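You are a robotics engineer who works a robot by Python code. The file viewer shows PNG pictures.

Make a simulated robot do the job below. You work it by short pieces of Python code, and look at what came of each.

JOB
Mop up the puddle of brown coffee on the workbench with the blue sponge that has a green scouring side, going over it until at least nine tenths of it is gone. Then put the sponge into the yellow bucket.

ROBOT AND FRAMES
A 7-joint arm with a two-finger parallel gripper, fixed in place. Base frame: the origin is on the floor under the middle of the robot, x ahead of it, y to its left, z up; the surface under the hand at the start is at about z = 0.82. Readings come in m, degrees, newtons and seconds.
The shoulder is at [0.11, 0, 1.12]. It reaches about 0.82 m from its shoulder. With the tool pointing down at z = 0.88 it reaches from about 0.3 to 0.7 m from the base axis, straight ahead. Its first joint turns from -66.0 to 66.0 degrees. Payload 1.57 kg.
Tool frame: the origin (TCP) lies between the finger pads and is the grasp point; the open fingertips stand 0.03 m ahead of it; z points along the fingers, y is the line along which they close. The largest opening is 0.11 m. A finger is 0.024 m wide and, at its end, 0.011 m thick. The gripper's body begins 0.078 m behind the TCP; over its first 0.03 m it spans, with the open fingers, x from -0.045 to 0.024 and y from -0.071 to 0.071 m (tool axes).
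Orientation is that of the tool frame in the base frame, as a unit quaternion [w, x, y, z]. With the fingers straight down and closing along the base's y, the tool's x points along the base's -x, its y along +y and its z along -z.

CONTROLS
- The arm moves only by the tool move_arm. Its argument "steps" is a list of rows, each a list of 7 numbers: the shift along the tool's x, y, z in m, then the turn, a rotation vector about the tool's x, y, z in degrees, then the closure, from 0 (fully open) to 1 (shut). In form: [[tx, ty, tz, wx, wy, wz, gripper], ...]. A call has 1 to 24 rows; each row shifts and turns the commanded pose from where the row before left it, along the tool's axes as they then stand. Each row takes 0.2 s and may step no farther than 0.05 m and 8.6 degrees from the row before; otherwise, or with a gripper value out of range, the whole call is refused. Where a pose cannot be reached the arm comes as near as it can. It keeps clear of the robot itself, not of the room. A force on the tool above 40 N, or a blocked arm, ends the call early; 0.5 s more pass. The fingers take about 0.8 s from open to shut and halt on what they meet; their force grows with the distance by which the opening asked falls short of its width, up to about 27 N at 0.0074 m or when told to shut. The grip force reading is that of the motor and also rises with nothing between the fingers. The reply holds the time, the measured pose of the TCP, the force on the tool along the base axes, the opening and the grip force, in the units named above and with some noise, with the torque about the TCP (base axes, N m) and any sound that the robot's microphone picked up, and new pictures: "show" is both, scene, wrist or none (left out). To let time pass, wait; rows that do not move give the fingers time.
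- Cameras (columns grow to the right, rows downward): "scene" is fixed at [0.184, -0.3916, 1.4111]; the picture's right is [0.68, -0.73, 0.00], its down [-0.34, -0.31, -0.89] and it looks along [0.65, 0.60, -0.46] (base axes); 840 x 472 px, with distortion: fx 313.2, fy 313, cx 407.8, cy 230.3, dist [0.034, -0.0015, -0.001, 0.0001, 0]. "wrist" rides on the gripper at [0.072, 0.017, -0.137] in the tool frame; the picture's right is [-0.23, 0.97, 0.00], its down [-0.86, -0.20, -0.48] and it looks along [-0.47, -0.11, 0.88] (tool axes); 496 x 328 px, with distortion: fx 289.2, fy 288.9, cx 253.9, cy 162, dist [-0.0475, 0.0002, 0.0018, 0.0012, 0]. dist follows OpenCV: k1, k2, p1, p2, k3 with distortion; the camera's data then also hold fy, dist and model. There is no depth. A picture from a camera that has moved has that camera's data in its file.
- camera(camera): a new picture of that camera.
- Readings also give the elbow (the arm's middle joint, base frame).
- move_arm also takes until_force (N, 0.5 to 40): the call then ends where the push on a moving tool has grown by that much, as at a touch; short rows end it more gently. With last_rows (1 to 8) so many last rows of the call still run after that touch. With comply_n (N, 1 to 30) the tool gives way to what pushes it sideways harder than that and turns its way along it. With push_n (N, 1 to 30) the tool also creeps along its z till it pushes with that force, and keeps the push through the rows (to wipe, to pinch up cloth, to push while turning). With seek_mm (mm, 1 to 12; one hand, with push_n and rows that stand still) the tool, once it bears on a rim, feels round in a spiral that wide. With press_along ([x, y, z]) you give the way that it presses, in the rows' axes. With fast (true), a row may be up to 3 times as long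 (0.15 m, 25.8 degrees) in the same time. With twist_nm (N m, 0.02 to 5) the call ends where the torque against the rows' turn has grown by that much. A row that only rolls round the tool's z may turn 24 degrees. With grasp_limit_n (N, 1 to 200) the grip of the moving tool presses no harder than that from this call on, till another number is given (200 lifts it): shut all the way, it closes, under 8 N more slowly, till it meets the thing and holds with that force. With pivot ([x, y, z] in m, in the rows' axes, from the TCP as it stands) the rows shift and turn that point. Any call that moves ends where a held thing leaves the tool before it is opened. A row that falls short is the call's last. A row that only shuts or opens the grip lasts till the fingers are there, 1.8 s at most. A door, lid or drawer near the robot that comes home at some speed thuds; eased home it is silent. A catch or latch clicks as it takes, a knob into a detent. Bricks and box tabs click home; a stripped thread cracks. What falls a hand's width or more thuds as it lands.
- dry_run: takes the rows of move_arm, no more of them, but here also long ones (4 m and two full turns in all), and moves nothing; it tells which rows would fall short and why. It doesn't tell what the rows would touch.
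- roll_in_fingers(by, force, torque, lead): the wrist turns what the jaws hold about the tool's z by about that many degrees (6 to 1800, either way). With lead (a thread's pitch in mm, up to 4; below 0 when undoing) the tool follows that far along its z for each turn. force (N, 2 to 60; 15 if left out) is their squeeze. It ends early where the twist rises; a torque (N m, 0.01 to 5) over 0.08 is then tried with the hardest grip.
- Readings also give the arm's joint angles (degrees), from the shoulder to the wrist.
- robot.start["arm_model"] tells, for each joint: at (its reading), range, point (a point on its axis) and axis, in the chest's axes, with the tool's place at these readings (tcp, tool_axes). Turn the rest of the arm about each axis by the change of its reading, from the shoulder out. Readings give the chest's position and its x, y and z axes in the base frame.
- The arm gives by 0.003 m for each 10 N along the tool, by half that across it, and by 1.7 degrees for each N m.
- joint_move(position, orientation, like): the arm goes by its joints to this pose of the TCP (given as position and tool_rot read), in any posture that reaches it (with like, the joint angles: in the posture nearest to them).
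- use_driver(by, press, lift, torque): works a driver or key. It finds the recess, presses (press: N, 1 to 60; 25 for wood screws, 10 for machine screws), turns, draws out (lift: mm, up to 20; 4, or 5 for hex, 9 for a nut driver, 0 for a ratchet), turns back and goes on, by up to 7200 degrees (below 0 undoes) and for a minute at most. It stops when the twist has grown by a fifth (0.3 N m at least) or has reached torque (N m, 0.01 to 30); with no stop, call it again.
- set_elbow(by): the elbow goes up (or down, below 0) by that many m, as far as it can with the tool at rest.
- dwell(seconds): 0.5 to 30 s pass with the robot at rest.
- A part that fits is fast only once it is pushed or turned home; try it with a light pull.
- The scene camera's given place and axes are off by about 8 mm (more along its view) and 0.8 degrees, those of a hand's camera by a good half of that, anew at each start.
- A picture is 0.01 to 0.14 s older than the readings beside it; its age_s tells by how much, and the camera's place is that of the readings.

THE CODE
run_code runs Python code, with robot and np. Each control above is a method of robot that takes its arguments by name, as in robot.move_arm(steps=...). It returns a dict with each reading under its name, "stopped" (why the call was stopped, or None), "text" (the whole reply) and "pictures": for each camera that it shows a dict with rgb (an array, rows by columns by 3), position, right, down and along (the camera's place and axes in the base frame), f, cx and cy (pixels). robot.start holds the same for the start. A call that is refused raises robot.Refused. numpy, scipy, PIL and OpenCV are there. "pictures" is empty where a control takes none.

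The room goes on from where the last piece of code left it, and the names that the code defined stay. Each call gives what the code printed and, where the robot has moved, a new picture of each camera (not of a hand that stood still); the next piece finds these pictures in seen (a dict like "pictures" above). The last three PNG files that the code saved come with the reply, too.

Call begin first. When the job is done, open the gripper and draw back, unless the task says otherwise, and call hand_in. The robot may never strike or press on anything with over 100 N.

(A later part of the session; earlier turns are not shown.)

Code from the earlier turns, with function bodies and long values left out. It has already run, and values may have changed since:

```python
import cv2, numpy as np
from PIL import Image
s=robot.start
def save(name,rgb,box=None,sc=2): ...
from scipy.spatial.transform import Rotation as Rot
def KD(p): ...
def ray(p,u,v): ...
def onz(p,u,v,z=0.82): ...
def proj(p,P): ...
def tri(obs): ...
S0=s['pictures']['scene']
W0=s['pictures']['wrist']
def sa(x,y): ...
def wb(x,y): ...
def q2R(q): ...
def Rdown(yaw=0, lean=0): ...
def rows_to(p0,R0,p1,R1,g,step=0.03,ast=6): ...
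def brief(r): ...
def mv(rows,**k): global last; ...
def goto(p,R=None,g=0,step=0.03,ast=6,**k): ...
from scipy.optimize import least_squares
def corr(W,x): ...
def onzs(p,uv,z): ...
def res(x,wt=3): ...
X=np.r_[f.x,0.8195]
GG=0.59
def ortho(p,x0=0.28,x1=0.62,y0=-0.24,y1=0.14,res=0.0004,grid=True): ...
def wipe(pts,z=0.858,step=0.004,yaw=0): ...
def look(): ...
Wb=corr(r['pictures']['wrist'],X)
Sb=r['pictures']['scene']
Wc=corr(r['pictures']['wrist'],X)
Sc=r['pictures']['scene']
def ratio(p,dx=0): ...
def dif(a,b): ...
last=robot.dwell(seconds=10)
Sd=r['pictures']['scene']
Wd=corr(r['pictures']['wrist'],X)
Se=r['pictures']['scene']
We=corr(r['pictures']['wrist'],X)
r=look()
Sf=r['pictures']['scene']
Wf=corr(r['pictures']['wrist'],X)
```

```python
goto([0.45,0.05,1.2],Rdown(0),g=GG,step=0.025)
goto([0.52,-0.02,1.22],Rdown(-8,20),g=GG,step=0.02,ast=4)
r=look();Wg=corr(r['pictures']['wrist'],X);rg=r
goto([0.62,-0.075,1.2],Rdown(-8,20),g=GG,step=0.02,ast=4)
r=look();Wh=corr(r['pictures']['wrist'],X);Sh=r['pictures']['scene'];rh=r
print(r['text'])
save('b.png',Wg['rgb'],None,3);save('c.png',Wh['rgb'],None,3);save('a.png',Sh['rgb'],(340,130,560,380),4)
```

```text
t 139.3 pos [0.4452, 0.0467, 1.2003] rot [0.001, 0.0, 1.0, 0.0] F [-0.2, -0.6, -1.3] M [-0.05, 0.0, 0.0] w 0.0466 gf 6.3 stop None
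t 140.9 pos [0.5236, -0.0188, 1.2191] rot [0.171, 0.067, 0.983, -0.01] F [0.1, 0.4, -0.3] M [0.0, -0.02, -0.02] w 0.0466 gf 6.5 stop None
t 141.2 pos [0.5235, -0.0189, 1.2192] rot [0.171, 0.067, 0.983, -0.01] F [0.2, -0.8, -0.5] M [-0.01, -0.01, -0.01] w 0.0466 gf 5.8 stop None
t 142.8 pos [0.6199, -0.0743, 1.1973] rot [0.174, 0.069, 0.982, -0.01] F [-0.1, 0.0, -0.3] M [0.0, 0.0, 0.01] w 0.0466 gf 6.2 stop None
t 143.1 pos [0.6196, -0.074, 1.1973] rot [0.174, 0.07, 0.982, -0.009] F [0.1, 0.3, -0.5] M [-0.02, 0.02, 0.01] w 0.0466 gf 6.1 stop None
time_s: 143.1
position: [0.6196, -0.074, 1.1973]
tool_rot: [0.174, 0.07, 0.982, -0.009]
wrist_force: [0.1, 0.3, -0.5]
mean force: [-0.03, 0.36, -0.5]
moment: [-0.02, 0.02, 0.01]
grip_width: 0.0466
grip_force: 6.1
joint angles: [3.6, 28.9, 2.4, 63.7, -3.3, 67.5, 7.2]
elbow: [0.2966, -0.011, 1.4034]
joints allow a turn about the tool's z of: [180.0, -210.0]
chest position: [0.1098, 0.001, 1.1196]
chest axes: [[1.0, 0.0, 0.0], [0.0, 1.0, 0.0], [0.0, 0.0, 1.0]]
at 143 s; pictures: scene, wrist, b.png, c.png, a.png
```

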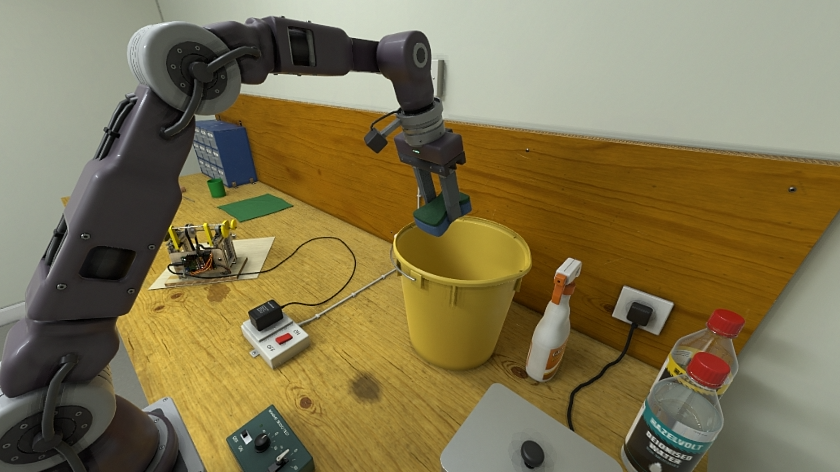

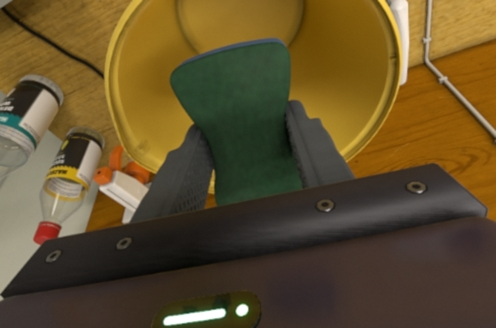

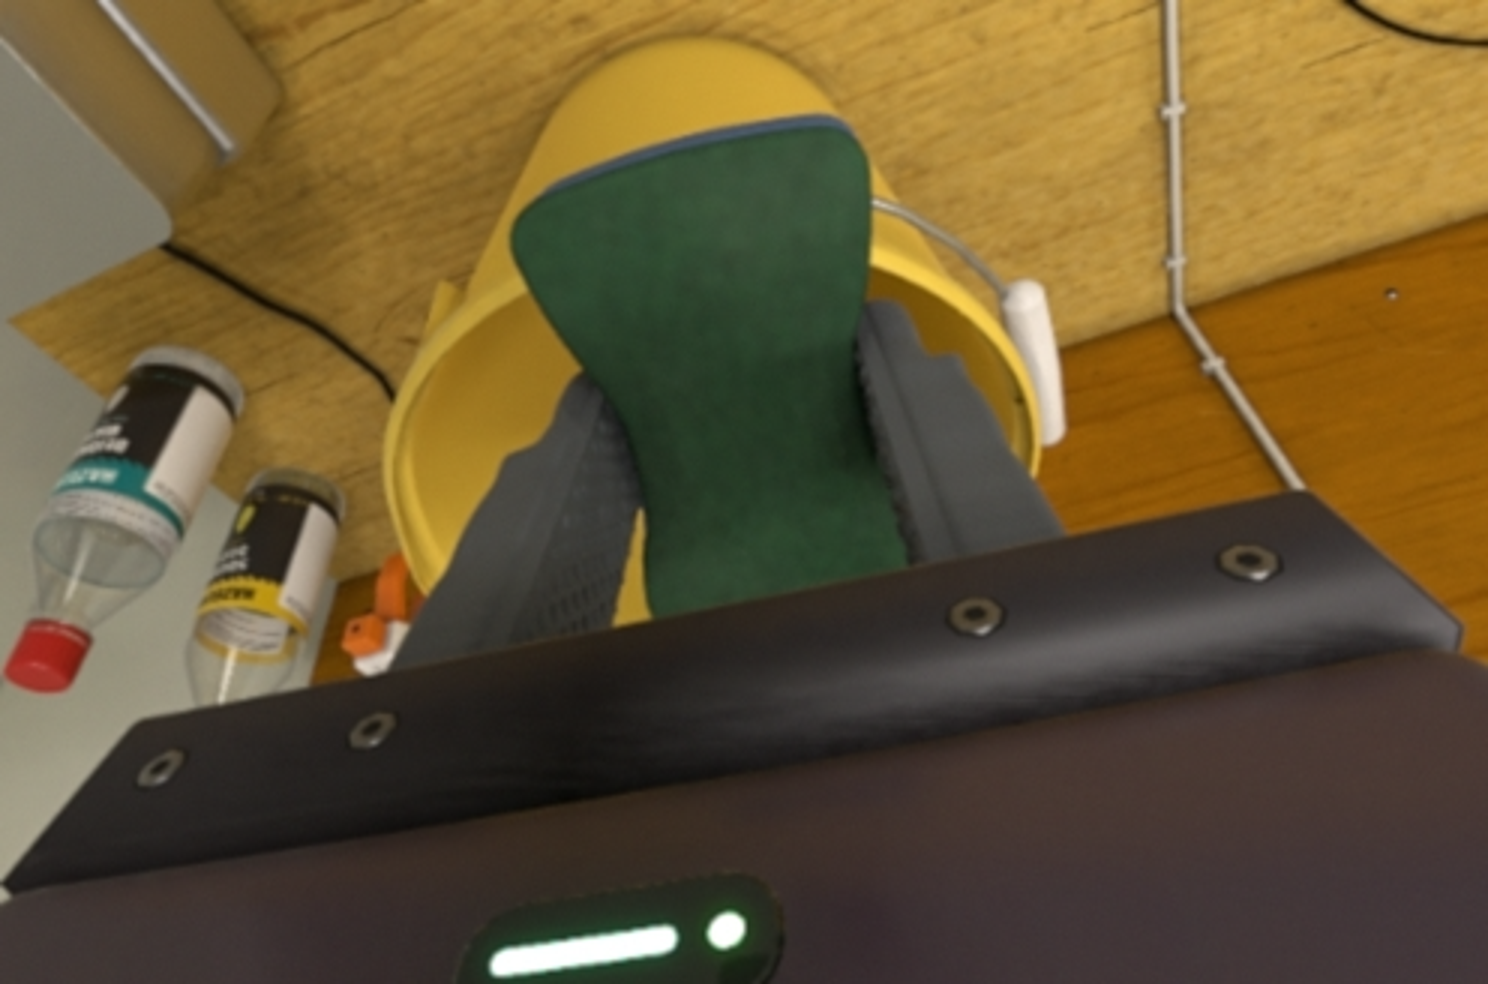

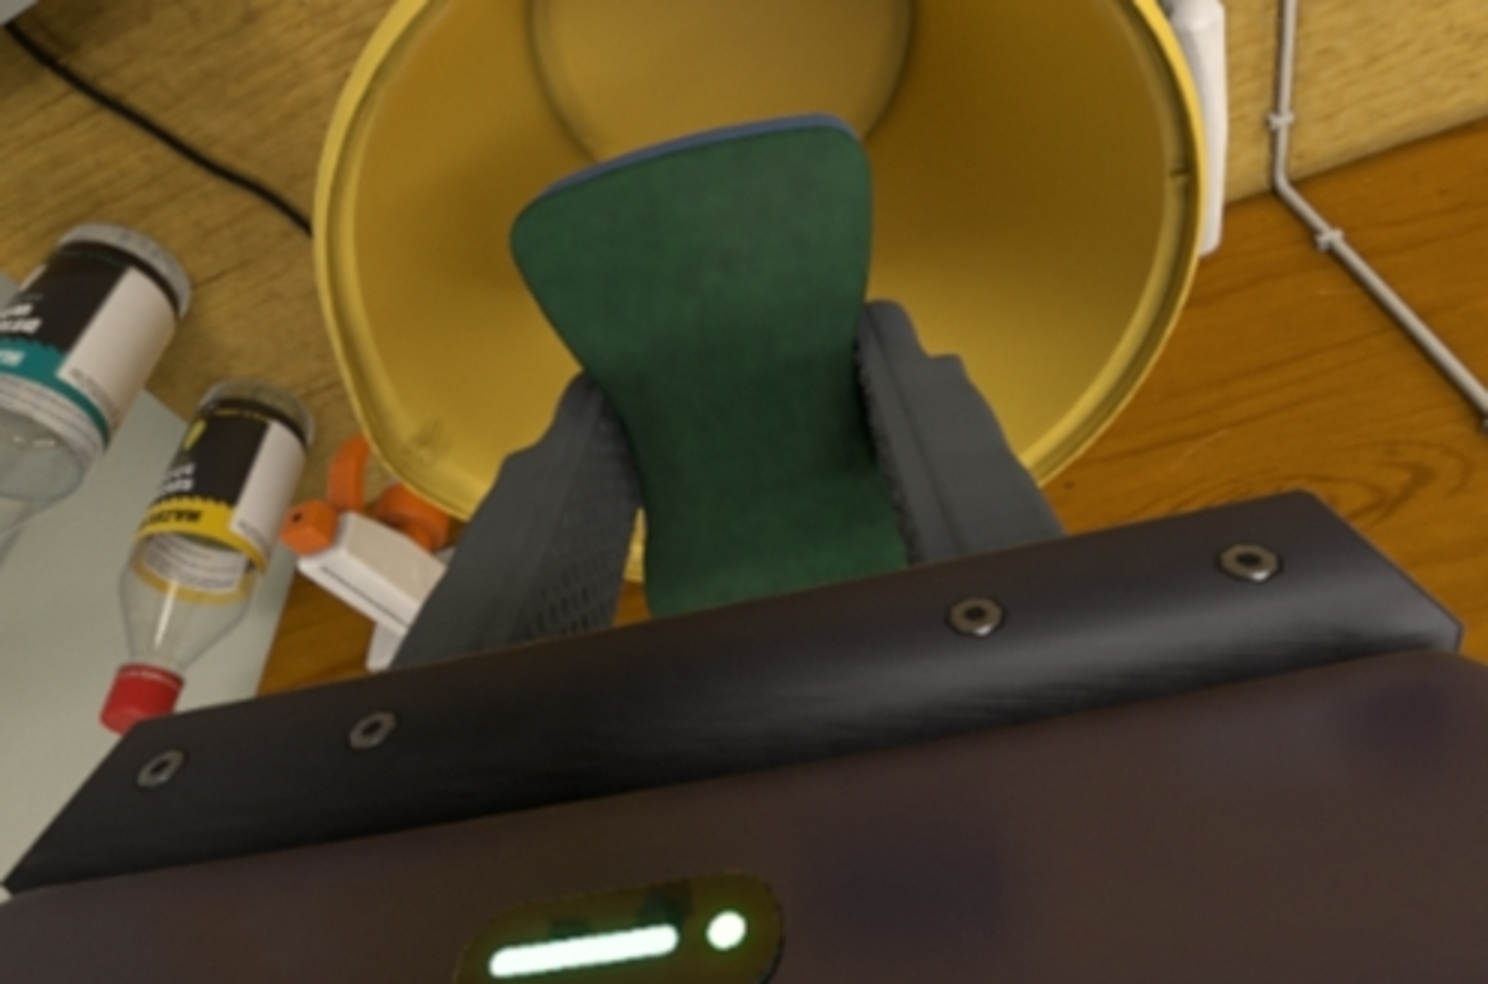

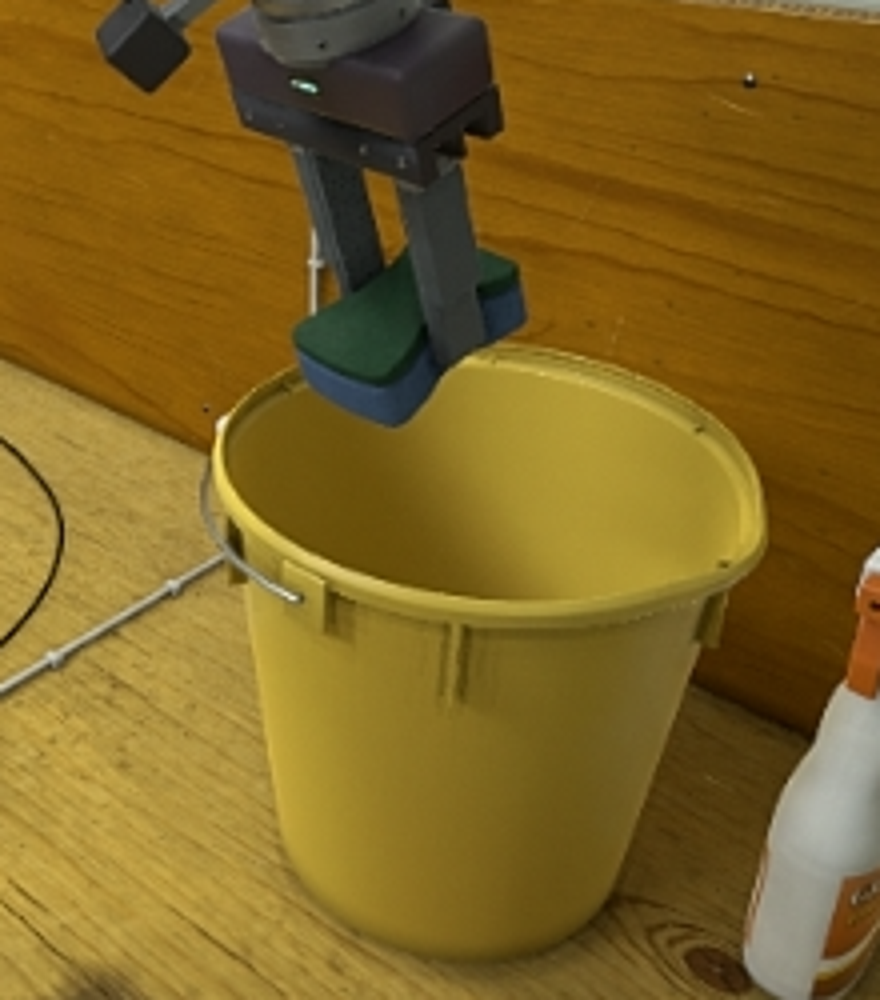

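```python
rimH=[(400,0),(345,90),(315,200),(320,300),(1185,300),(1120,410),(1060,470),(1203,190),(1190,90),(1150,0)]
rimG=[(520,272),(450,325),(400,395),(383,460),(395,530),(875,248),(940,280),(1000,330),(1035,400),(1042,460)]
rimS=[(581,165),(620,108),(700,79),(780,74),(880,98)]
def rr(y):
    o=[]
    for W,pts in ((Wh,rimH),(Wg,rimG)):
        P=onzs(W,[wb(*p) for p in pts],y[2]);o+=list(np.linalg.norm(P[:,:2]-y[:2],axis=1)-y[3])
    return np.array(o)
f=least_squares(rr,[0.69,-0.075,1.08,0.14]);print(f.x,f.fun);BK=f.x
P=onzs(Wh,[wb(*p) for p in [(528,0),(540,90),(595,160),(865,140),(900,80),(915,0)]],0.828);print(P)
A=np.c_[2*P[:,:2],np.ones(len(P))];cc=np.linalg.lstsq(A,(P[:,:2]**2).sum(1),rcond=None)[0];print(cc[:2],np.sqrt(cc[2]+cc[0]**2+cc[1]**2))
P=onzs(Wh,[wb(*p) for p in [(420,20),(355,200),(1165,190),(1090,410),(1135,40)]],BK[2]-0.01);print(np.linalg.norm(P[:,:2]-BK[:2],axis=1))
AM=s['arm_model'];CH=np.array(s['chest position'])
def fk(q):
    T=np.eye(4);pts=[]
    for i in range(7):
        p=np.array(AM['point'][i]);a=np.array(AM['axis'][i]);a=a/np.linalg.norm(a)
        pts.append((T@np.r_[p,1])[:3]+CH)
        R=Rot.from_rotvec(a*np.radians(q[i]-AM['at'][i])).as_matrix();E=np.eye(4);E[:3,:3]=R;E[:3,3]=p-R@p;T=T@E
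    return np.array(pts),(T@np.r_[AM['tcp'],1])[:3]+CH,Rot.from_matrix(T[:3,:3]@np.array(AM['tool_axes']).T)
pts,t,R=fk(last['joint angles']);print(pts,t,R.as_quat())
im=Sh['rgb'].copy()
for p in proj(Sh,pts-[0.01,0.002,0]):cv2.circle(im,tuple(np.round(p).astype(int)),2,(255,0,0),-1)
th=np.linspace(0,6.283,60)
for p in proj(Sh,np.c_[BK[0]-0.01+BK[3]*np.cos(th),BK[1]-0.002+BK[3]*np.sin(th),np.full(60,BK[2])]):cv2.circle(im,tuple(np.round(p).astype(int)),0,(255,0,0),-1)
save('a.png',im,(100,0,560,320),3)
print([np.linalg.norm(p-Sh['position']) for p in pts],[(p-Sh['position'])@Sh['along'] for p in pts])
```

```text
[ 0.6954 -0.0824  1.0766  0.1417] [-0.     -0.0005 -0.0007 -0.0006  0.0006  0.0001 -0.     -0.0004 -0.0001
  0.0007  0.0013  0.0001 -0.0005 -0.      0.0011  0.0003 -0.0003 -0.0002
 -0.0011  0.0004]
[[ 0.6343 -0.1643  0.828 ]
 [ 0.6765 -0.1827  0.828 ]
 [ 0.7243 -0.1754  0.828 ]
 [ 0.7762 -0.0274  0.828 ]
 [ 0.7499  0.0006  0.828 ]
 [ 0.7119  0.0187  0.828 ]]
[ 0.69   -0.0807] 0.10136595521148692
[0.135  0.1323 0.1337 0.1394 0.1358]
[[ 0.1098  0.001   1.0056]
 [ 0.1098  0.001   1.1196]
 [ 0.1585 -0.002   1.208 ]
 [ 0.2957 -0.0096  1.4011]
 [ 0.3747 -0.0122  1.4244]
 [ 0.539  -0.0627  1.4188]
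 [ 0.5608 -0.0654  1.3586]] [ 0.6196 -0.0729  1.1961] [ 0.0702  0.9823 -0.0096  0.1736]
[np.float64(0.5692720351466425), np.float64(0.4945833094636333), np.float64(0.44007378806402847), np.float64(0.39814333575153693), np.float64(0.42485426511764063), np.float64(0.4840580787502972), np.float64(0.5011074171071765)] [np.float64(0.3745437100000001), np.float64(0.32225191000000003), np.float64(0.3116642587377682), np.float64(0.3079513669452953), np.float64(0.34721745460707926), np.float64(0.42655244252215224), np.float64(0.4666481396259144)]
at 143 s; pictures: a.png
```

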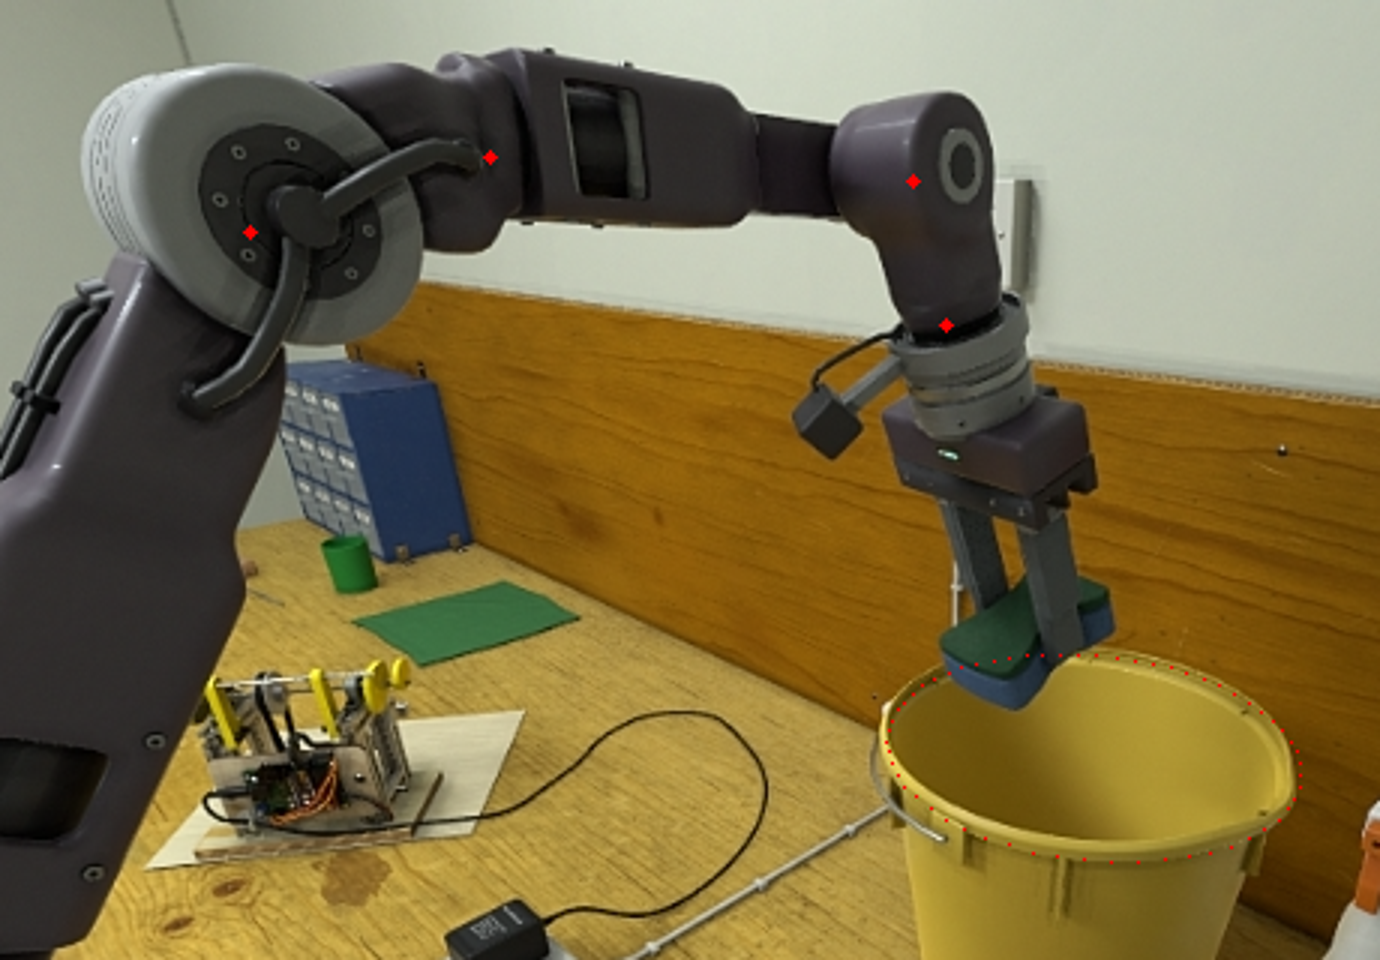

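```python
BC=np.array([0.693,-0.081]);ZR=1.083;ZF=0.828
def wall_d(P):
    P=np.atleast_2d(P);rho=np.linalg.norm(P[:,:2]-BC,axis=1);q=np.c_[rho,P[:,2]]
    def seg(a,b):
        a=np.array(a);b=np.array(b);t=np.clip((q-a)@(b-a)/((b-a)@(b-a)),0,1);return np.linalg.norm(q-a-t[:,None]*(b-a),axis=1)
    return np.minimum(seg((0.099,ZF),(0.130,ZR)),seg((0.130,ZR),(0.143,ZR)))
def ik(p,R,q0):
    def e(q):
        pts,t,Rq=fk(q);return np.r_[(t-p)*100,(Rq.inv()*R).as_rotvec()*30,(q[2]-2)*0.02]
    lo,hi=np.array(AM['range']).T
    f=least_squares(e,np.clip(q0,lo+.1,hi-.1),bounds=(lo,hi));return f.x,f.cost
body=np.array([(x,y,z) for x in(-0.047,0.026) for y in(-0.071,0.071) for z in(-0.078,-0.13)])
spg=np.array([(x,y,z) for x in(-0.047,0.047) for y in(-0.031,0.031) for z in(0.01,0.041)]+[(x,y,0.03) for x in(-0.012,0.012) for y in(-0.052,0.052)])
def clear(p,R,q):
    pts,_,_=fk(q)
    fa=pts[4]+np.linspace(-0.2,1,15)[:,None]*(pts[5]-pts[4])
    return dict(fore=wall_d(fa).min()-0.042,cam=wall_d(p+R.apply([0.082,0.018,-0.152]))[0]-0.028,body=wall_d(p+R.apply(body)).min(),spg=wall_d(p+R.apply(spg)).min(),
       wr=wall_d(p+R.apply([(0,0,-z) for z in(0.13,0.16,0.2,0.237)])).min()-0.042)
def Rl(roll,lean): return Rdown(-8,lean)*Rot.from_euler('z',roll,degrees=True)
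out=[]
for lean in (6,10,14):
  for x in (0.68,0.695,0.71,0.725):
    for y in (-0.10,-0.082,-0.065):
      R=Rl(0,lean);p=np.array([x,y,0.88]);q,cst=ik(p,R,np.array([8,70,2,40,0,60,7.]))
      if cst>0.01:continue
      for roll in (0,-45,45,-90,90,-135,135,-160,160):
        cl=clear(p,Rl(roll,lean),q);out.append((round(min(cl.values()),4),lean,x,y,roll,{k:round(float(v),3) for k,v in cl.items()},np.round(q)))
out.sort(key=lambda o:-o[0])
for o in out[:12]:print(o)
print([o for o in out if o[4]==0][0])
```

```text
(np.float64(0.0243), 6, 0.695, -0.082, 160, {'fore': 0.03, 'cam': 0.027, 'body': 0.024, 'spg': 0.038, 'wr': 0.067}, array([ 4., 73.,  2., 41., -3., 60.,  6.]))
(np.float64(0.0234), 6, 0.695, -0.082, -160, {'fore': 0.03, 'cam': 0.023, 'body': 0.024, 'spg': 0.039, 'wr': 0.067}, array([ 4., 73.,  2., 41., -3., 60.,  6.]))
(np.float64(0.023), 6, 0.695, -0.082, 135, {'fore': 0.03, 'cam': 0.024, 'body': 0.023, 'spg': 0.039, 'wr': 0.067}, array([ 4., 73.,  2., 41., -3., 60.,  6.]))
(np.float64(0.0225), 10, 0.71, -0.082, 160, {'fore': 0.029, 'cam': 0.023, 'body': 0.03, 'spg': 0.023, 'wr': 0.068}, array([ 4., 73.,  2., 42., -3., 55.,  6.]))
(np.float64(0.0221), 10, 0.71, -0.082, -160, {'fore': 0.029, 'cam': 0.022, 'body': 0.028, 'spg': 0.022, 'wr': 0.068}, array([ 4., 73.,  2., 42., -3., 55.,  6.]))
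(np.float64(0.0211), 14, 0.71, -0.082, 160, {'fore': 0.027, 'cam': 0.035, 'body': 0.022, 'spg': 0.021, 'wr': 0.052}, array([ 4., 69.,  2., 53., -4., 44.,  7.]))
(np.float64(0.0209), 14, 0.71, -0.082, -135, {'fore': 0.027, 'cam': 0.023, 'body': 0.021, 'spg': 0.021, 'wr': 0.052}, array([ 4., 69.,  2., 53., -4., 44.,  7.]))
(np.float64(0.0206), 14, 0.71, -0.082, 135, {'fore': 0.027, 'cam': 0.029, 'body': 0.021, 'spg': 0.021, 'wr': 0.052}, array([ 4., 69.,  2., 53., -4., 44.,  7.]))
(np.float64(0.0206), 14, 0.71, -0.082, -160, {'fore': 0.027, 'cam': 0.031, 'body': 0.024, 'spg': 0.021, 'wr': 0.052}, array([ 4., 69.,  2., 53., -4., 44.,  7.]))
(np.float64(0.0205), 10, 0.71, -0.082, 135, {'fore': 0.029, 'cam': 0.02, 'body': 0.029, 'spg': 0.022, 'wr': 0.068}, array([ 4., 73.,  2., 42., -3., 55.,  6.]))
(np.float64(0.0184), 10, 0.71, -0.082, -135, {'fore': 0.029, 'cam': 0.018, 'body': 0.028, 'spg': 0.022, 'wr': 0.068}, array([ 4., 73.,  2., 42., -3., 55.,  6.]))
(np.float64(0.0182), 10, 0.695, -0.082, 160, {'fore': 0.03, 'cam': 0.038, 'body': 0.018, 'spg': 0.037, 'wr': 0.054}, array([ 4., 69.,  2., 52., -4., 49.,  7.]))
(np.float64(0.0116), 6, 0.71, -0.082, 0, {'fore': 0.019, 'cam': 0.012, 'body': 0.024, 'spg': 0.025, 'wr': 0.075}, array([ 4., 80.,  2., 24., -3., 70.,  5.]))
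at 143 s; pictures: none, as the robot has not moved
```

```python
path=[([0.62,-0.075,1.197],20),([0.70,-0.082,1.15],20),([0.705,-0.082,1.05],15),([0.703,-0.082,0.96],11),([0.702,-0.082,0.878],8)]
q=np.array(last['joint angles'])
for (a,la),(b,lb) in zip(path,path[1:]):
    for t in (0.33,0.66,1):
        p=np.array(a)*(1-t)+np.array(b)*t;l=la*(1-t)+lb*t;q,cst=ik(p,Rl(0,l),q)
        print(p,round(l),round(cst,4),{k:round(float(v),3) for k,v in clear(p,Rl(-160,l),q).items()},np.round(q))
rows=rows_to(last['position'],q2R(last['tool_rot']),path[0][0],Rl(-160,20),GG,0.03,8)
print(robot.dry_run(steps=rows)['text'])
r=goto(path[0][0],Rl(-160,20),g=GG,ast=8)
r=goto(path[1][0],Rl(-160,20),g=GG,step=0.012,show='both');print(r['text'])
save('a.png',r['pictures']['scene']['rgb'],(340,80,560,380),3)
```

```text
[ 0.6464 -0.0773  1.1815] 20 0.0 {'fore': 0.279, 'cam': 0.247, 'body': 0.148, 'spg': 0.061, 'wr': 0.182} [ 4. 35.  2. 56. -3. 69.  7.]
[ 0.6728 -0.0796  1.166 ] 20 0.0 {'fore': 0.262, 'cam': 0.236, 'body': 0.133, 'spg': 0.075, 'wr': 0.173} [ 3. 41.  2. 48. -3. 71.  6.]
[ 0.7   -0.082  1.15 ] 20 0.0 {'fore': 0.238, 'cam': 0.219, 'body': 0.121, 'spg': 0.073, 'wr': 0.169} [ 3. 50.  2. 34. -4. 76.  6.]
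[ 0.7016 -0.082   1.117 ] 18 0.0 {'fore': 0.216, 'cam': 0.187, 'body': 0.093, 'spg': 0.057, 'wr': 0.143} [ 4. 51.  2. 39. -3. 72.  6.]
[ 0.7033 -0.082   1.084 ] 17 0.0 {'fore': 0.191, 'cam': 0.154, 'body': 0.067, 'spg': 0.051, 'wr': 0.12} [ 4. 53.  2. 42. -3. 69.  6.]
[ 0.705 -0.082  1.05 ] 15 0.0 {'fore': 0.164, 'cam': 0.121, 'body': 0.047, 'spg': 0.046, 'wr': 0.101} [ 4. 55.  2. 44. -3. 66.  6.]
[ 0.7043 -0.082   1.0203] 14 0.0 {'fore': 0.14, 'cam': 0.094, 'body': 0.04, 'spg': 0.043, 'wr': 0.086} [ 4. 57.  2. 46. -3. 63.  6.]
[ 0.7037 -0.082   0.9906] 12 0.0 {'fore': 0.116, 'cam': 0.068, 'body': 0.038, 'spg': 0.041, 'wr': 0.076} [ 4. 60.  2. 47. -3. 61.  6.]
[ 0.703 -0.082  0.96 ] 11 0.0 {'fore': 0.092, 'cam': 0.046, 'body': 0.033, 'spg': 0.038, 'wr': 0.073} [ 4. 63.  2. 46. -3. 60.  6.]
[ 0.7027 -0.082   0.9329] 10 0.0 {'fore': 0.071, 'cam': 0.034, 'body': 0.031, 'spg': 0.036, 'wr': 0.07} [ 4. 66.  2. 46. -3. 58.  6.]
[ 0.7023 -0.082   0.9059] 9 0.0 {'fore': 0.05, 'cam': 0.028, 'body': 0.029, 'spg': 0.033, 'wr': 0.068} [ 4. 69.  2. 44. -3. 57.  6.]
[ 0.702 -0.082  0.878] 8 0.0 {'fore': 0.028, 'cam': 0.023, 'body': 0.027, 'spg': 0.031, 'wr': 0.068} [ 4. 73.  2. 42. -3. 57.  6.]
every row is in reach
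t 147.8 pos [0.6188, -0.0727, 1.1983] rot [-0.016, 0.956, -0.237, 0.174] F [0.8, -0.3, -0.3] M [0.0, 0.0, 0.0] w 0.0466 gf 6.5 stop None
t 149.7 pos [0.7011, -0.0838, 1.1505] rot [-0.016, 0.956, -0.238, 0.174] F [0.2, -0.5, -1.1] M [-0.01, 0.01, -0.03] w 0.0466 gf 6.6 stop None
time_s: 149.7
position: [0.7011, -0.0838, 1.1505]
tool_rot: [-0.016, 0.956, -0.238, 0.174]
wrist_force: [0.2, -0.5, -1.1]
moment: [-0.01, 0.01, -0.03]
grip_width: 0.0466
grip_force: 6.6
joint angles: [14.9, 49.5, 38.6, 41.6, -34.8, 76.1, -141.9]
elbow: [0.3742, -0.0552, 1.3227]
joints allow a turn about the tool's z of: [330.0, -30.0]
chest position: [0.1098, 0.001, 1.1196]
chest axes: [[1.0, 0.0, 0.0], [0.0, 1.0, 0.0], [0.0, 0.0, 1.0]]
at 150 s; pictures: scene, wrist, a.png
```

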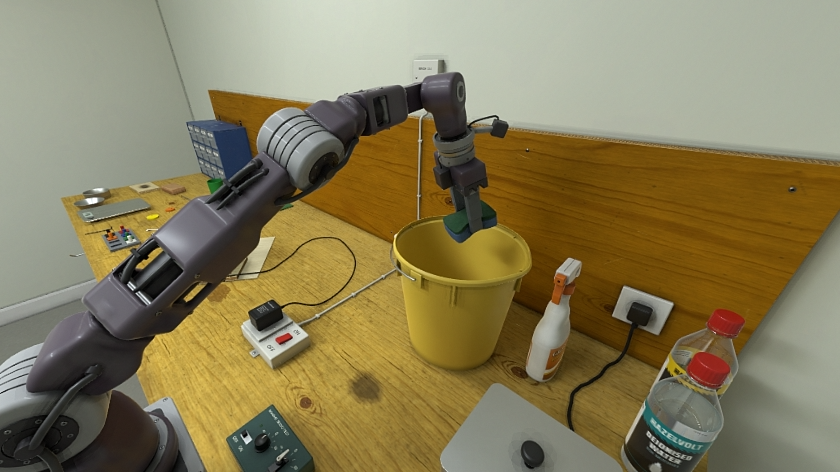

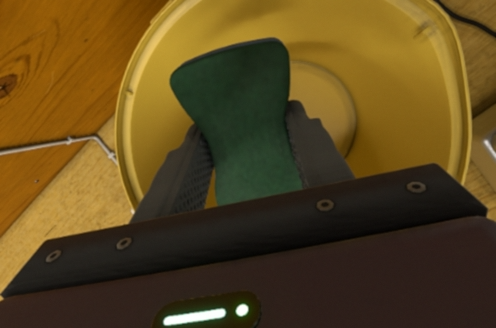

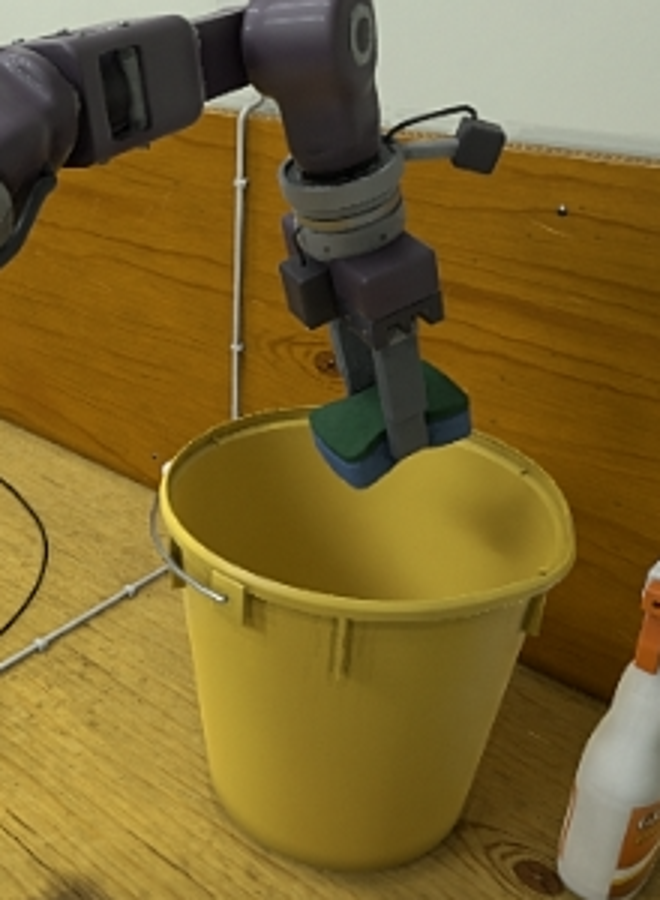

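```python
def cl_now():
    c_=clear(np.array(last['position']),q2R(last['tool_rot']),np.array(last['joint angles']));print({k:round(float(v),3) for k,v in c_.items()},last['joint angles'],last['elbow']);return min(c_.values())
for p,l in path[2:4]:
    r=goto(p,Rl(-160,l),g=GG,step=0.01,ast=2,until_force=5);m=cl_now()
    if r['stopped'] or m<0.02:break
r=mv([[0,0,0,0,0,0,GG]],show='both')
save('a.png',r['pictures']['scene']['rgb'],(280,120,560,380),3)
```

```text
t 154.2 pos [0.7053, -0.0807, 1.0495] rot [-0.016, 0.962, -0.24, 0.131] F [-0.2, 0.1, -0.2] M [0.01, 0.01, -0.01] w 0.0466 gf 6.5 stop None
{'fore': 0.163, 'cam': 0.121, 'body': 0.047, 'spg': 0.045, 'wr': 0.1} [16.0, 55.2, 35.6, 51.8, -34.2, 65.8, -138.9] [0.3931, -0.0647, 1.2908]
t 158.3 pos [0.7024, -0.082, 0.9598] rot [-0.008, 0.966, -0.24, 0.094] F [0.6, 0.2, -0.3] M [0.03, 0.03, 0.02] w 0.0466 gf 6.2 stop None
{'fore': 0.091, 'cam': 0.046, 'body': 0.033, 'spg': 0.039, 'wr': 0.073} [15.4, 63.3, 33.0, 54.0, -35.7, 60.0, -137.6] [0.4142, -0.0685, 1.25]
t 158.6 pos [0.7025, -0.0818, 0.9598] rot [-0.01, 0.966, -0.241, 0.093] F [-0.5, 0.2, 0.3] M [0.01, -0.02, 0.01] w 0.0466 gf 6.2 stop None
at 159 s; pictures: scene, wrist, a.png
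```

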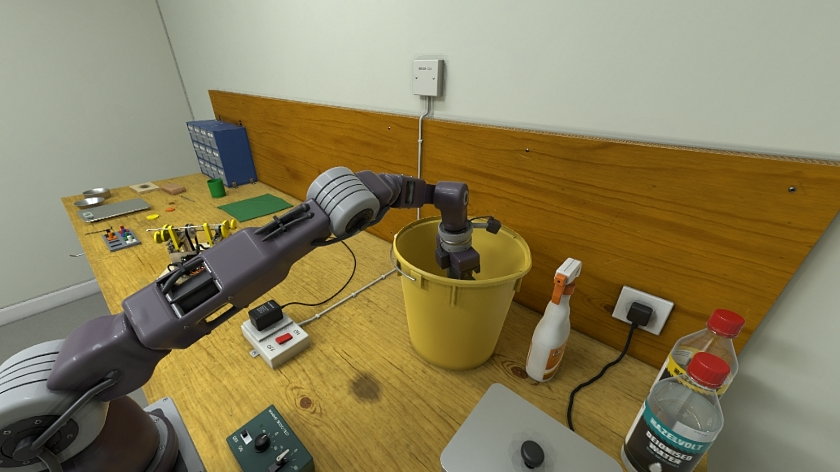

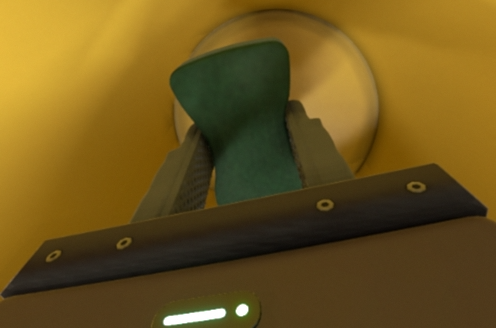

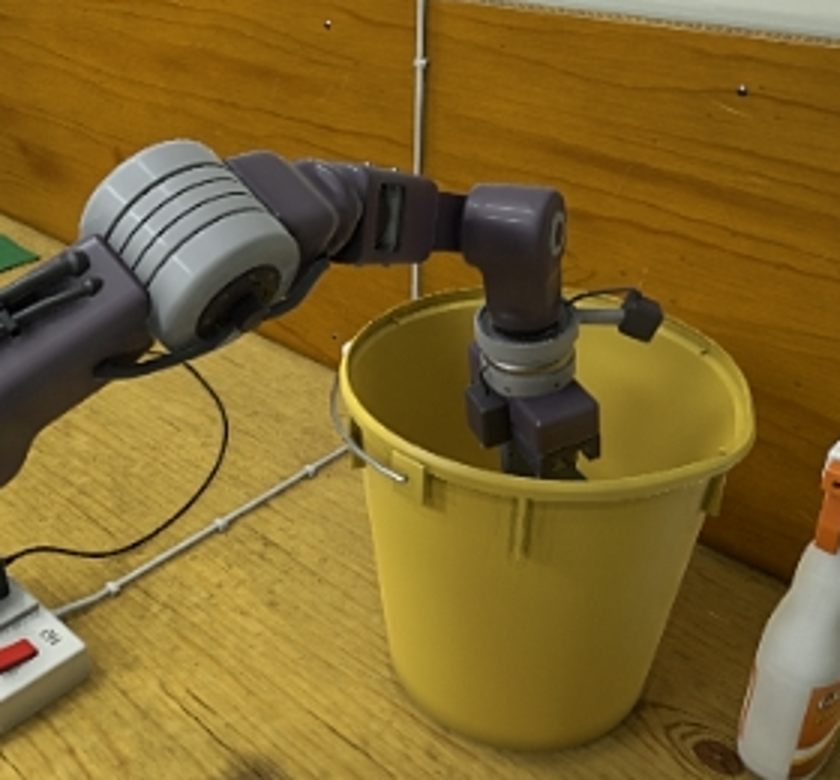

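```python
for p,l in [([0.701,-0.082,0.92],9.5),([0.70,-0.082,0.895],8.5),([0.70,-0.082,0.877],8)]:
    r=goto(p,Rl(-160,l),g=GG,step=0.005,ast=2,until_force=3);m=cl_now()
    if r['stopped'] or m<0.018:break
r=mv([[0,0,0,0,0,0,GG]]*2,show='both');print(r['mean force'])
save('a.png',r['pictures']['scene']['rgb'],(280,120,560,380),3)
```

```text
t 160.6 pos [0.7022, -0.0816, 0.9189] rot [-0.011, 0.967, -0.24, 0.084] F [-1.0, 0.1, -1.0] M [0.0, 0.01, -0.03] w 0.0466 gf 6.6 stop None
{'fore': 0.06, 'cam': 0.031, 'body': 0.029, 'spg': 0.035, 'wr': 0.068} [15.2, 67.5, 32.3, 53.6, -36.4, 57.3, -137.5] [0.42, -0.0717, 1.2284]
t 162.0 pos [0.6995, -0.0824, 0.8952] rot [-0.006, 0.968, -0.24, 0.074] F [1.2, 1.1, -0.8] M [-0.03, -0.02, 0.0] w 0.0466 gf 6.0 stop None
{'fore': 0.041, 'cam': 0.028, 'body': 0.026, 'spg': 0.035, 'wr': 0.065} [14.7, 70.1, 31.5, 53.2, -37.1, 56.2, -137.1] [0.4281, -0.0698, 1.2162]
t 163.2 pos [0.6995, -0.0818, 0.8788] rot [-0.008, 0.967, -0.245, 0.071] F [-0.4, -0.4, -0.5] M [0.01, 0.01, -0.02] w 0.0466 gf 6.9 stop None
{'fore': 0.029, 'cam': 0.025, 'body': 0.025, 'spg': 0.033, 'wr': 0.065} [14.6, 72.1, 31.3, 52.4, -37.3, 55.2, -136.7] [0.4308, -0.0673, 1.1991]
t 163.7 pos [0.6995, -0.0818, 0.8791] rot [-0.008, 0.967, -0.245, 0.071] F [0.4, -0.2, -0.1] M [-0.01, -0.02, -0.01] w 0.0466 gf 6.8 stop None
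[-0.04, 0.01, -0.64]
at 164 s; pictures: scene, wrist, a.png
```

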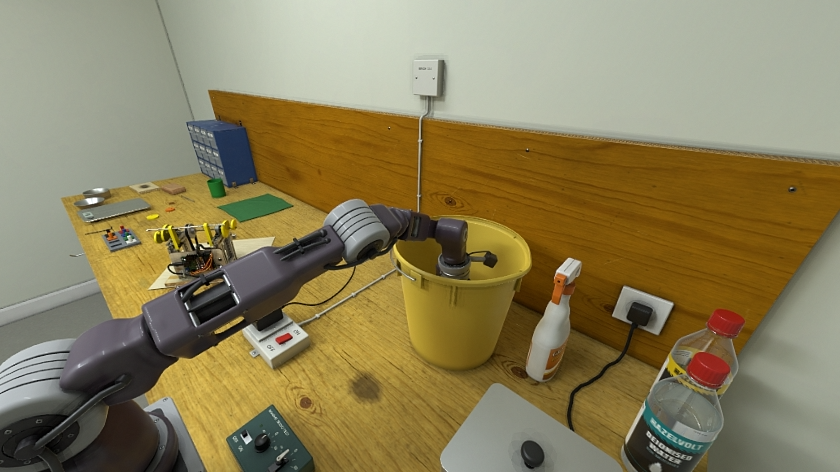

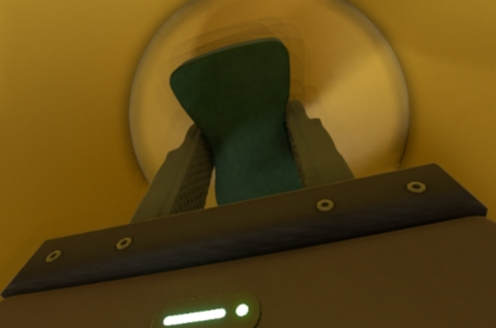

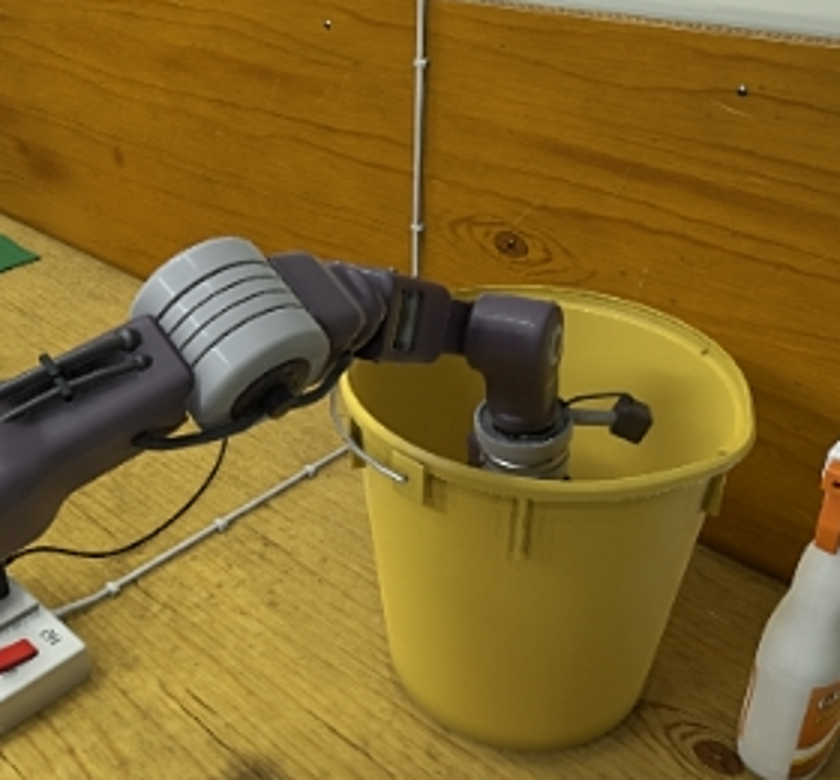

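```python
r=goto([0.6995,-0.082,0.871],Rl(-160,7.5),g=GG,step=0.003,ast=2,until_force=2.5);cl_now()
r=mv([[0,0,0,0,0,0,g] for g in (0.5,0.42,0.33,0.25,0.25,0.25)],show='both');print(r['text'])
```

```text
t 164.7 pos [0.7012, -0.0812, 0.8705] rot [-0.004, 0.968, -0.241, 0.064] F [1.0, 0.3, 0.5] M [-0.03, 0.01, 0.01] w 0.0467 gf 6.1 stop None
{'fore': 0.022, 'cam': 0.022, 'body': 0.026, 'spg': 0.031, 'wr': 0.068} [14.1, 73.9, 31.8, 49.7, -37.7, 56.9, -137.9] [0.4327, -0.0651, 1.1905]
t 171.9 pos [0.7011, -0.0811, 0.8703] rot [-0.004, 0.968, -0.241, 0.064] F [0.0, -0.1, 0.3] M [0.01, -0.04, -0.01] w 0.0821 gf 0.0 stop None
time_s: 171.9
position: [0.7011, -0.0811, 0.8703]
tool_rot: [-0.004, 0.968, -0.241, 0.064]
wrist_force: [0.0, -0.1, 0.3]
mean force: [0.01, -0.03, -0.08]
moment: [0.01, -0.04, -0.01]
grip_width: 0.0821
grip_force: 0.0
joint angles: [14.1, 73.9, 31.8, 49.7, -37.7, 56.9, -137.9]
elbow: [0.4327, -0.0651, 1.1905]
joints allow a turn about the tool's z of: [340.0, -40.0]
chest position: [0.1098, 0.001, 1.1196]
chest axes: [[1.0, 0.0, 0.0], [0.0, 1.0, 0.0], [0.0, 0.0, 1.0]]
at 172 s; pictures: scene, wrist
```

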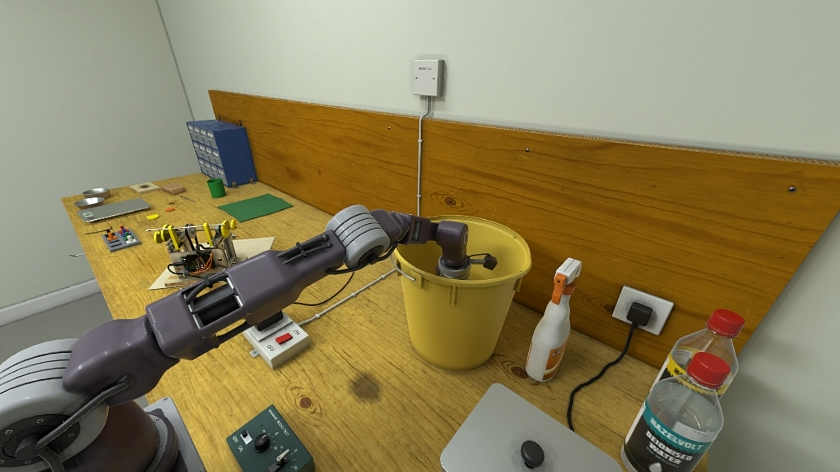

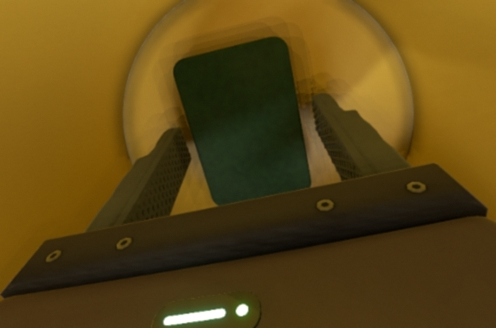

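```python
for p,l in [([0.701,-0.082,0.92],9.5),([0.703,-0.082,0.96],11),([0.705,-0.082,1.05],15),([0.70,-0.082,1.15],20)]:
    r=goto(p,Rl(-160,l),g=0.25,step=0.01,ast=2);m=cl_now()
    if r['stopped']:break
r=mv([[0,0,0,0,0,0,0]]*2,show='both')
save('b.png',r['pictures']['wrist']['rgb'],None,2)
```

```text
t 173.4 pos [0.7012, -0.082, 0.9188] rot [-0.01, 0.967, -0.241, 0.08] F [-0.4, 0.7, 0.1] M [-0.03, 0.0, 0.0] w 0.0821 gf 0.0 stop None
{'fore': 0.06, 'cam': 0.031, 'body': 0.029, 'spg': 0.036, 'wr': 0.069} [15.3, 67.3, 32.2, 54.2, -36.3, 57.4, -137.4] [0.4236, -0.0712, 1.2279]
t 174.9 pos [0.7025, -0.0822, 0.9615] rot [-0.009, 0.966, -0.24, 0.097] F [0.2, 1.2, 1.1] M [0.01, 0.0, -0.01] w 0.0821 gf 0.2 stop None
{'fore': 0.093, 'cam': 0.048, 'body': 0.032, 'spg': 0.039, 'wr': 0.072} [15.7, 62.6, 32.7, 55.3, -35.5, 59.1, -137.4] [0.4098, -0.0697, 1.2541]
t 177.0 pos [0.7036, -0.0823, 1.0507] rot [-0.015, 0.962, -0.24, 0.128] F [0.2, -0.4, 0.2] M [0.03, -0.01, -0.01] w 0.0821 gf 0.1 stop None
{'fore': 0.164, 'cam': 0.122, 'body': 0.047, 'spg': 0.047, 'wr': 0.1} [15.9, 55.4, 35.5, 51.0, -34.0, 66.5, -139.3] [0.3935, -0.0644, 1.2922]
t 179.4 pos [0.7017, -0.0822, 1.1504] rot [-0.018, 0.955, -0.239, 0.173] F [0.0, -0.2, 0.0] M [0.0, -0.01, 0.01] w 0.0821 gf 0.1 stop None
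{'fore': 0.239, 'cam': 0.22, 'body': 0.122, 'spg': 0.072, 'wr': 0.17} [14.8, 49.1, 37.9, 42.2, -33.9, 75.6, -141.9] [0.3736, -0.0521, 1.3255]
t 180.6 pos [0.7017, -0.0822, 1.1502] rot [-0.018, 0.955, -0.239, 0.173] F [-0.3, 0.5, -0.2] M [-0.03, -0.02, 0.01] w 0.11 gf 0.0 stop None
at 181 s; pictures: scene, wrist, b.png
```

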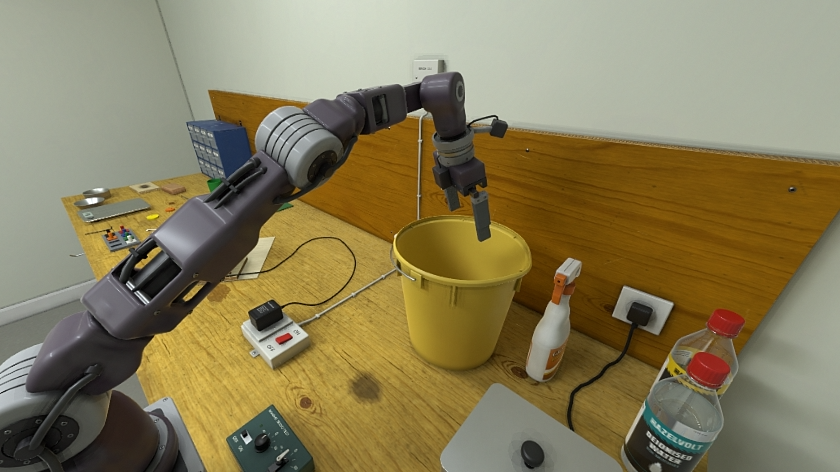

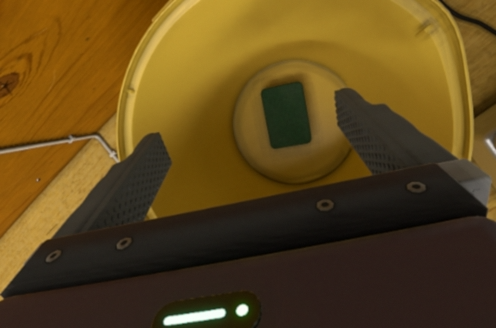

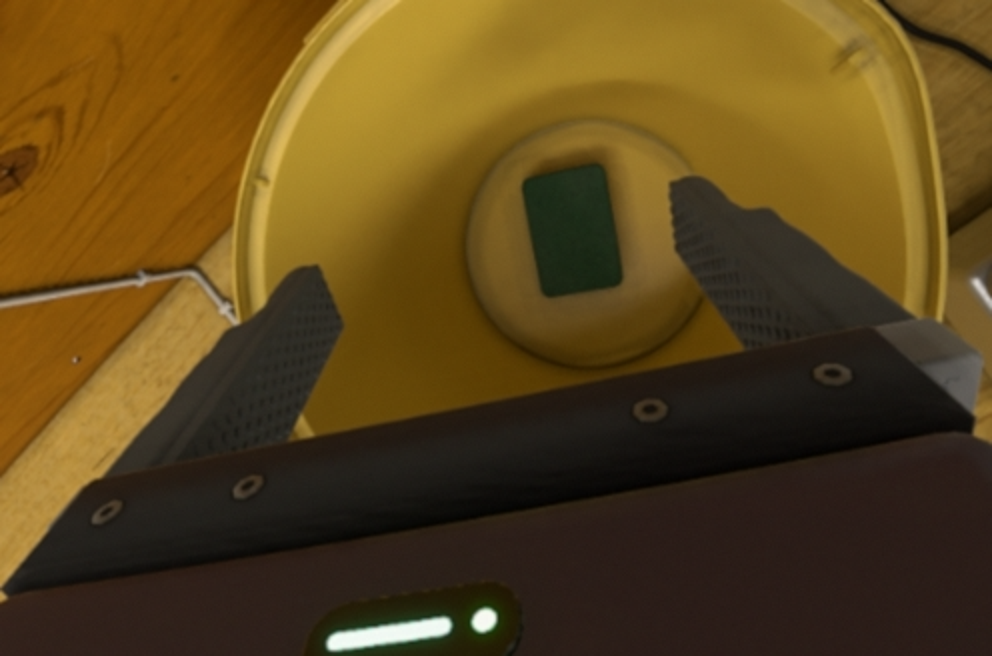

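```python
goto([0.60,-0.06,1.22],Rl(-160,20),g=0,step=0.02)
goto([0.52,-0.03,1.24],Rl(0,15),g=0,ast=8)
goto([0.3418,0.0235,1.2771],Rdown(0),g=0,step=0.025)
r=mv([[0]*7]*2,show='both')
save('a.png',np.hstack([W0['rgb'],r['pictures']['wrist']['rgb']]),None,2)
save('b.png',np.hstack([S0['rgb'][190:,200:620],r['pictures']['scene']['rgb'][190:,200:620]]),None,2.2)
save('c.png',np.clip(3*abs(S0['rgb'].astype(int)-r['pictures']['scene']['rgb']),0,255).astype(np.uint8),None,1.5)
```

```text
t 182.5 pos [0.5979, -0.0599, 1.2178] rot [-0.018, 0.955, -0.239, 0.174] F [0.4, -0.1, -0.2] M [0.06, 0.0, 0.01] w 0.11 gf 0.1 stop None
t 186.9 pos [0.5209, -0.0306, 1.2411] rot [0.129, 0.071, 0.989, -0.009] F [-0.3, 0.0, -0.3] M [0.06, 0.04, 0.04] w 0.11 gf 0.0 stop None
t 189.0 pos [0.3412, 0.0228, 1.2785] rot [0.002, 0.0, 1.0, 0.0] F [-0.2, -0.2, -0.3] M [-0.02, 0.0, -0.02] w 0.11 gf 0.1 stop None
t 189.5 pos [0.341, 0.0227, 1.2782] rot [0.0, -0.003, 1.0, 0.0] F [-0.1, 0.4, -1.1] M [-0.02, -0.05, 0.02] w 0.11 gf 0.1 stop None
at 190 s; pictures: scene, wrist, a.png, b.png, c.png
```

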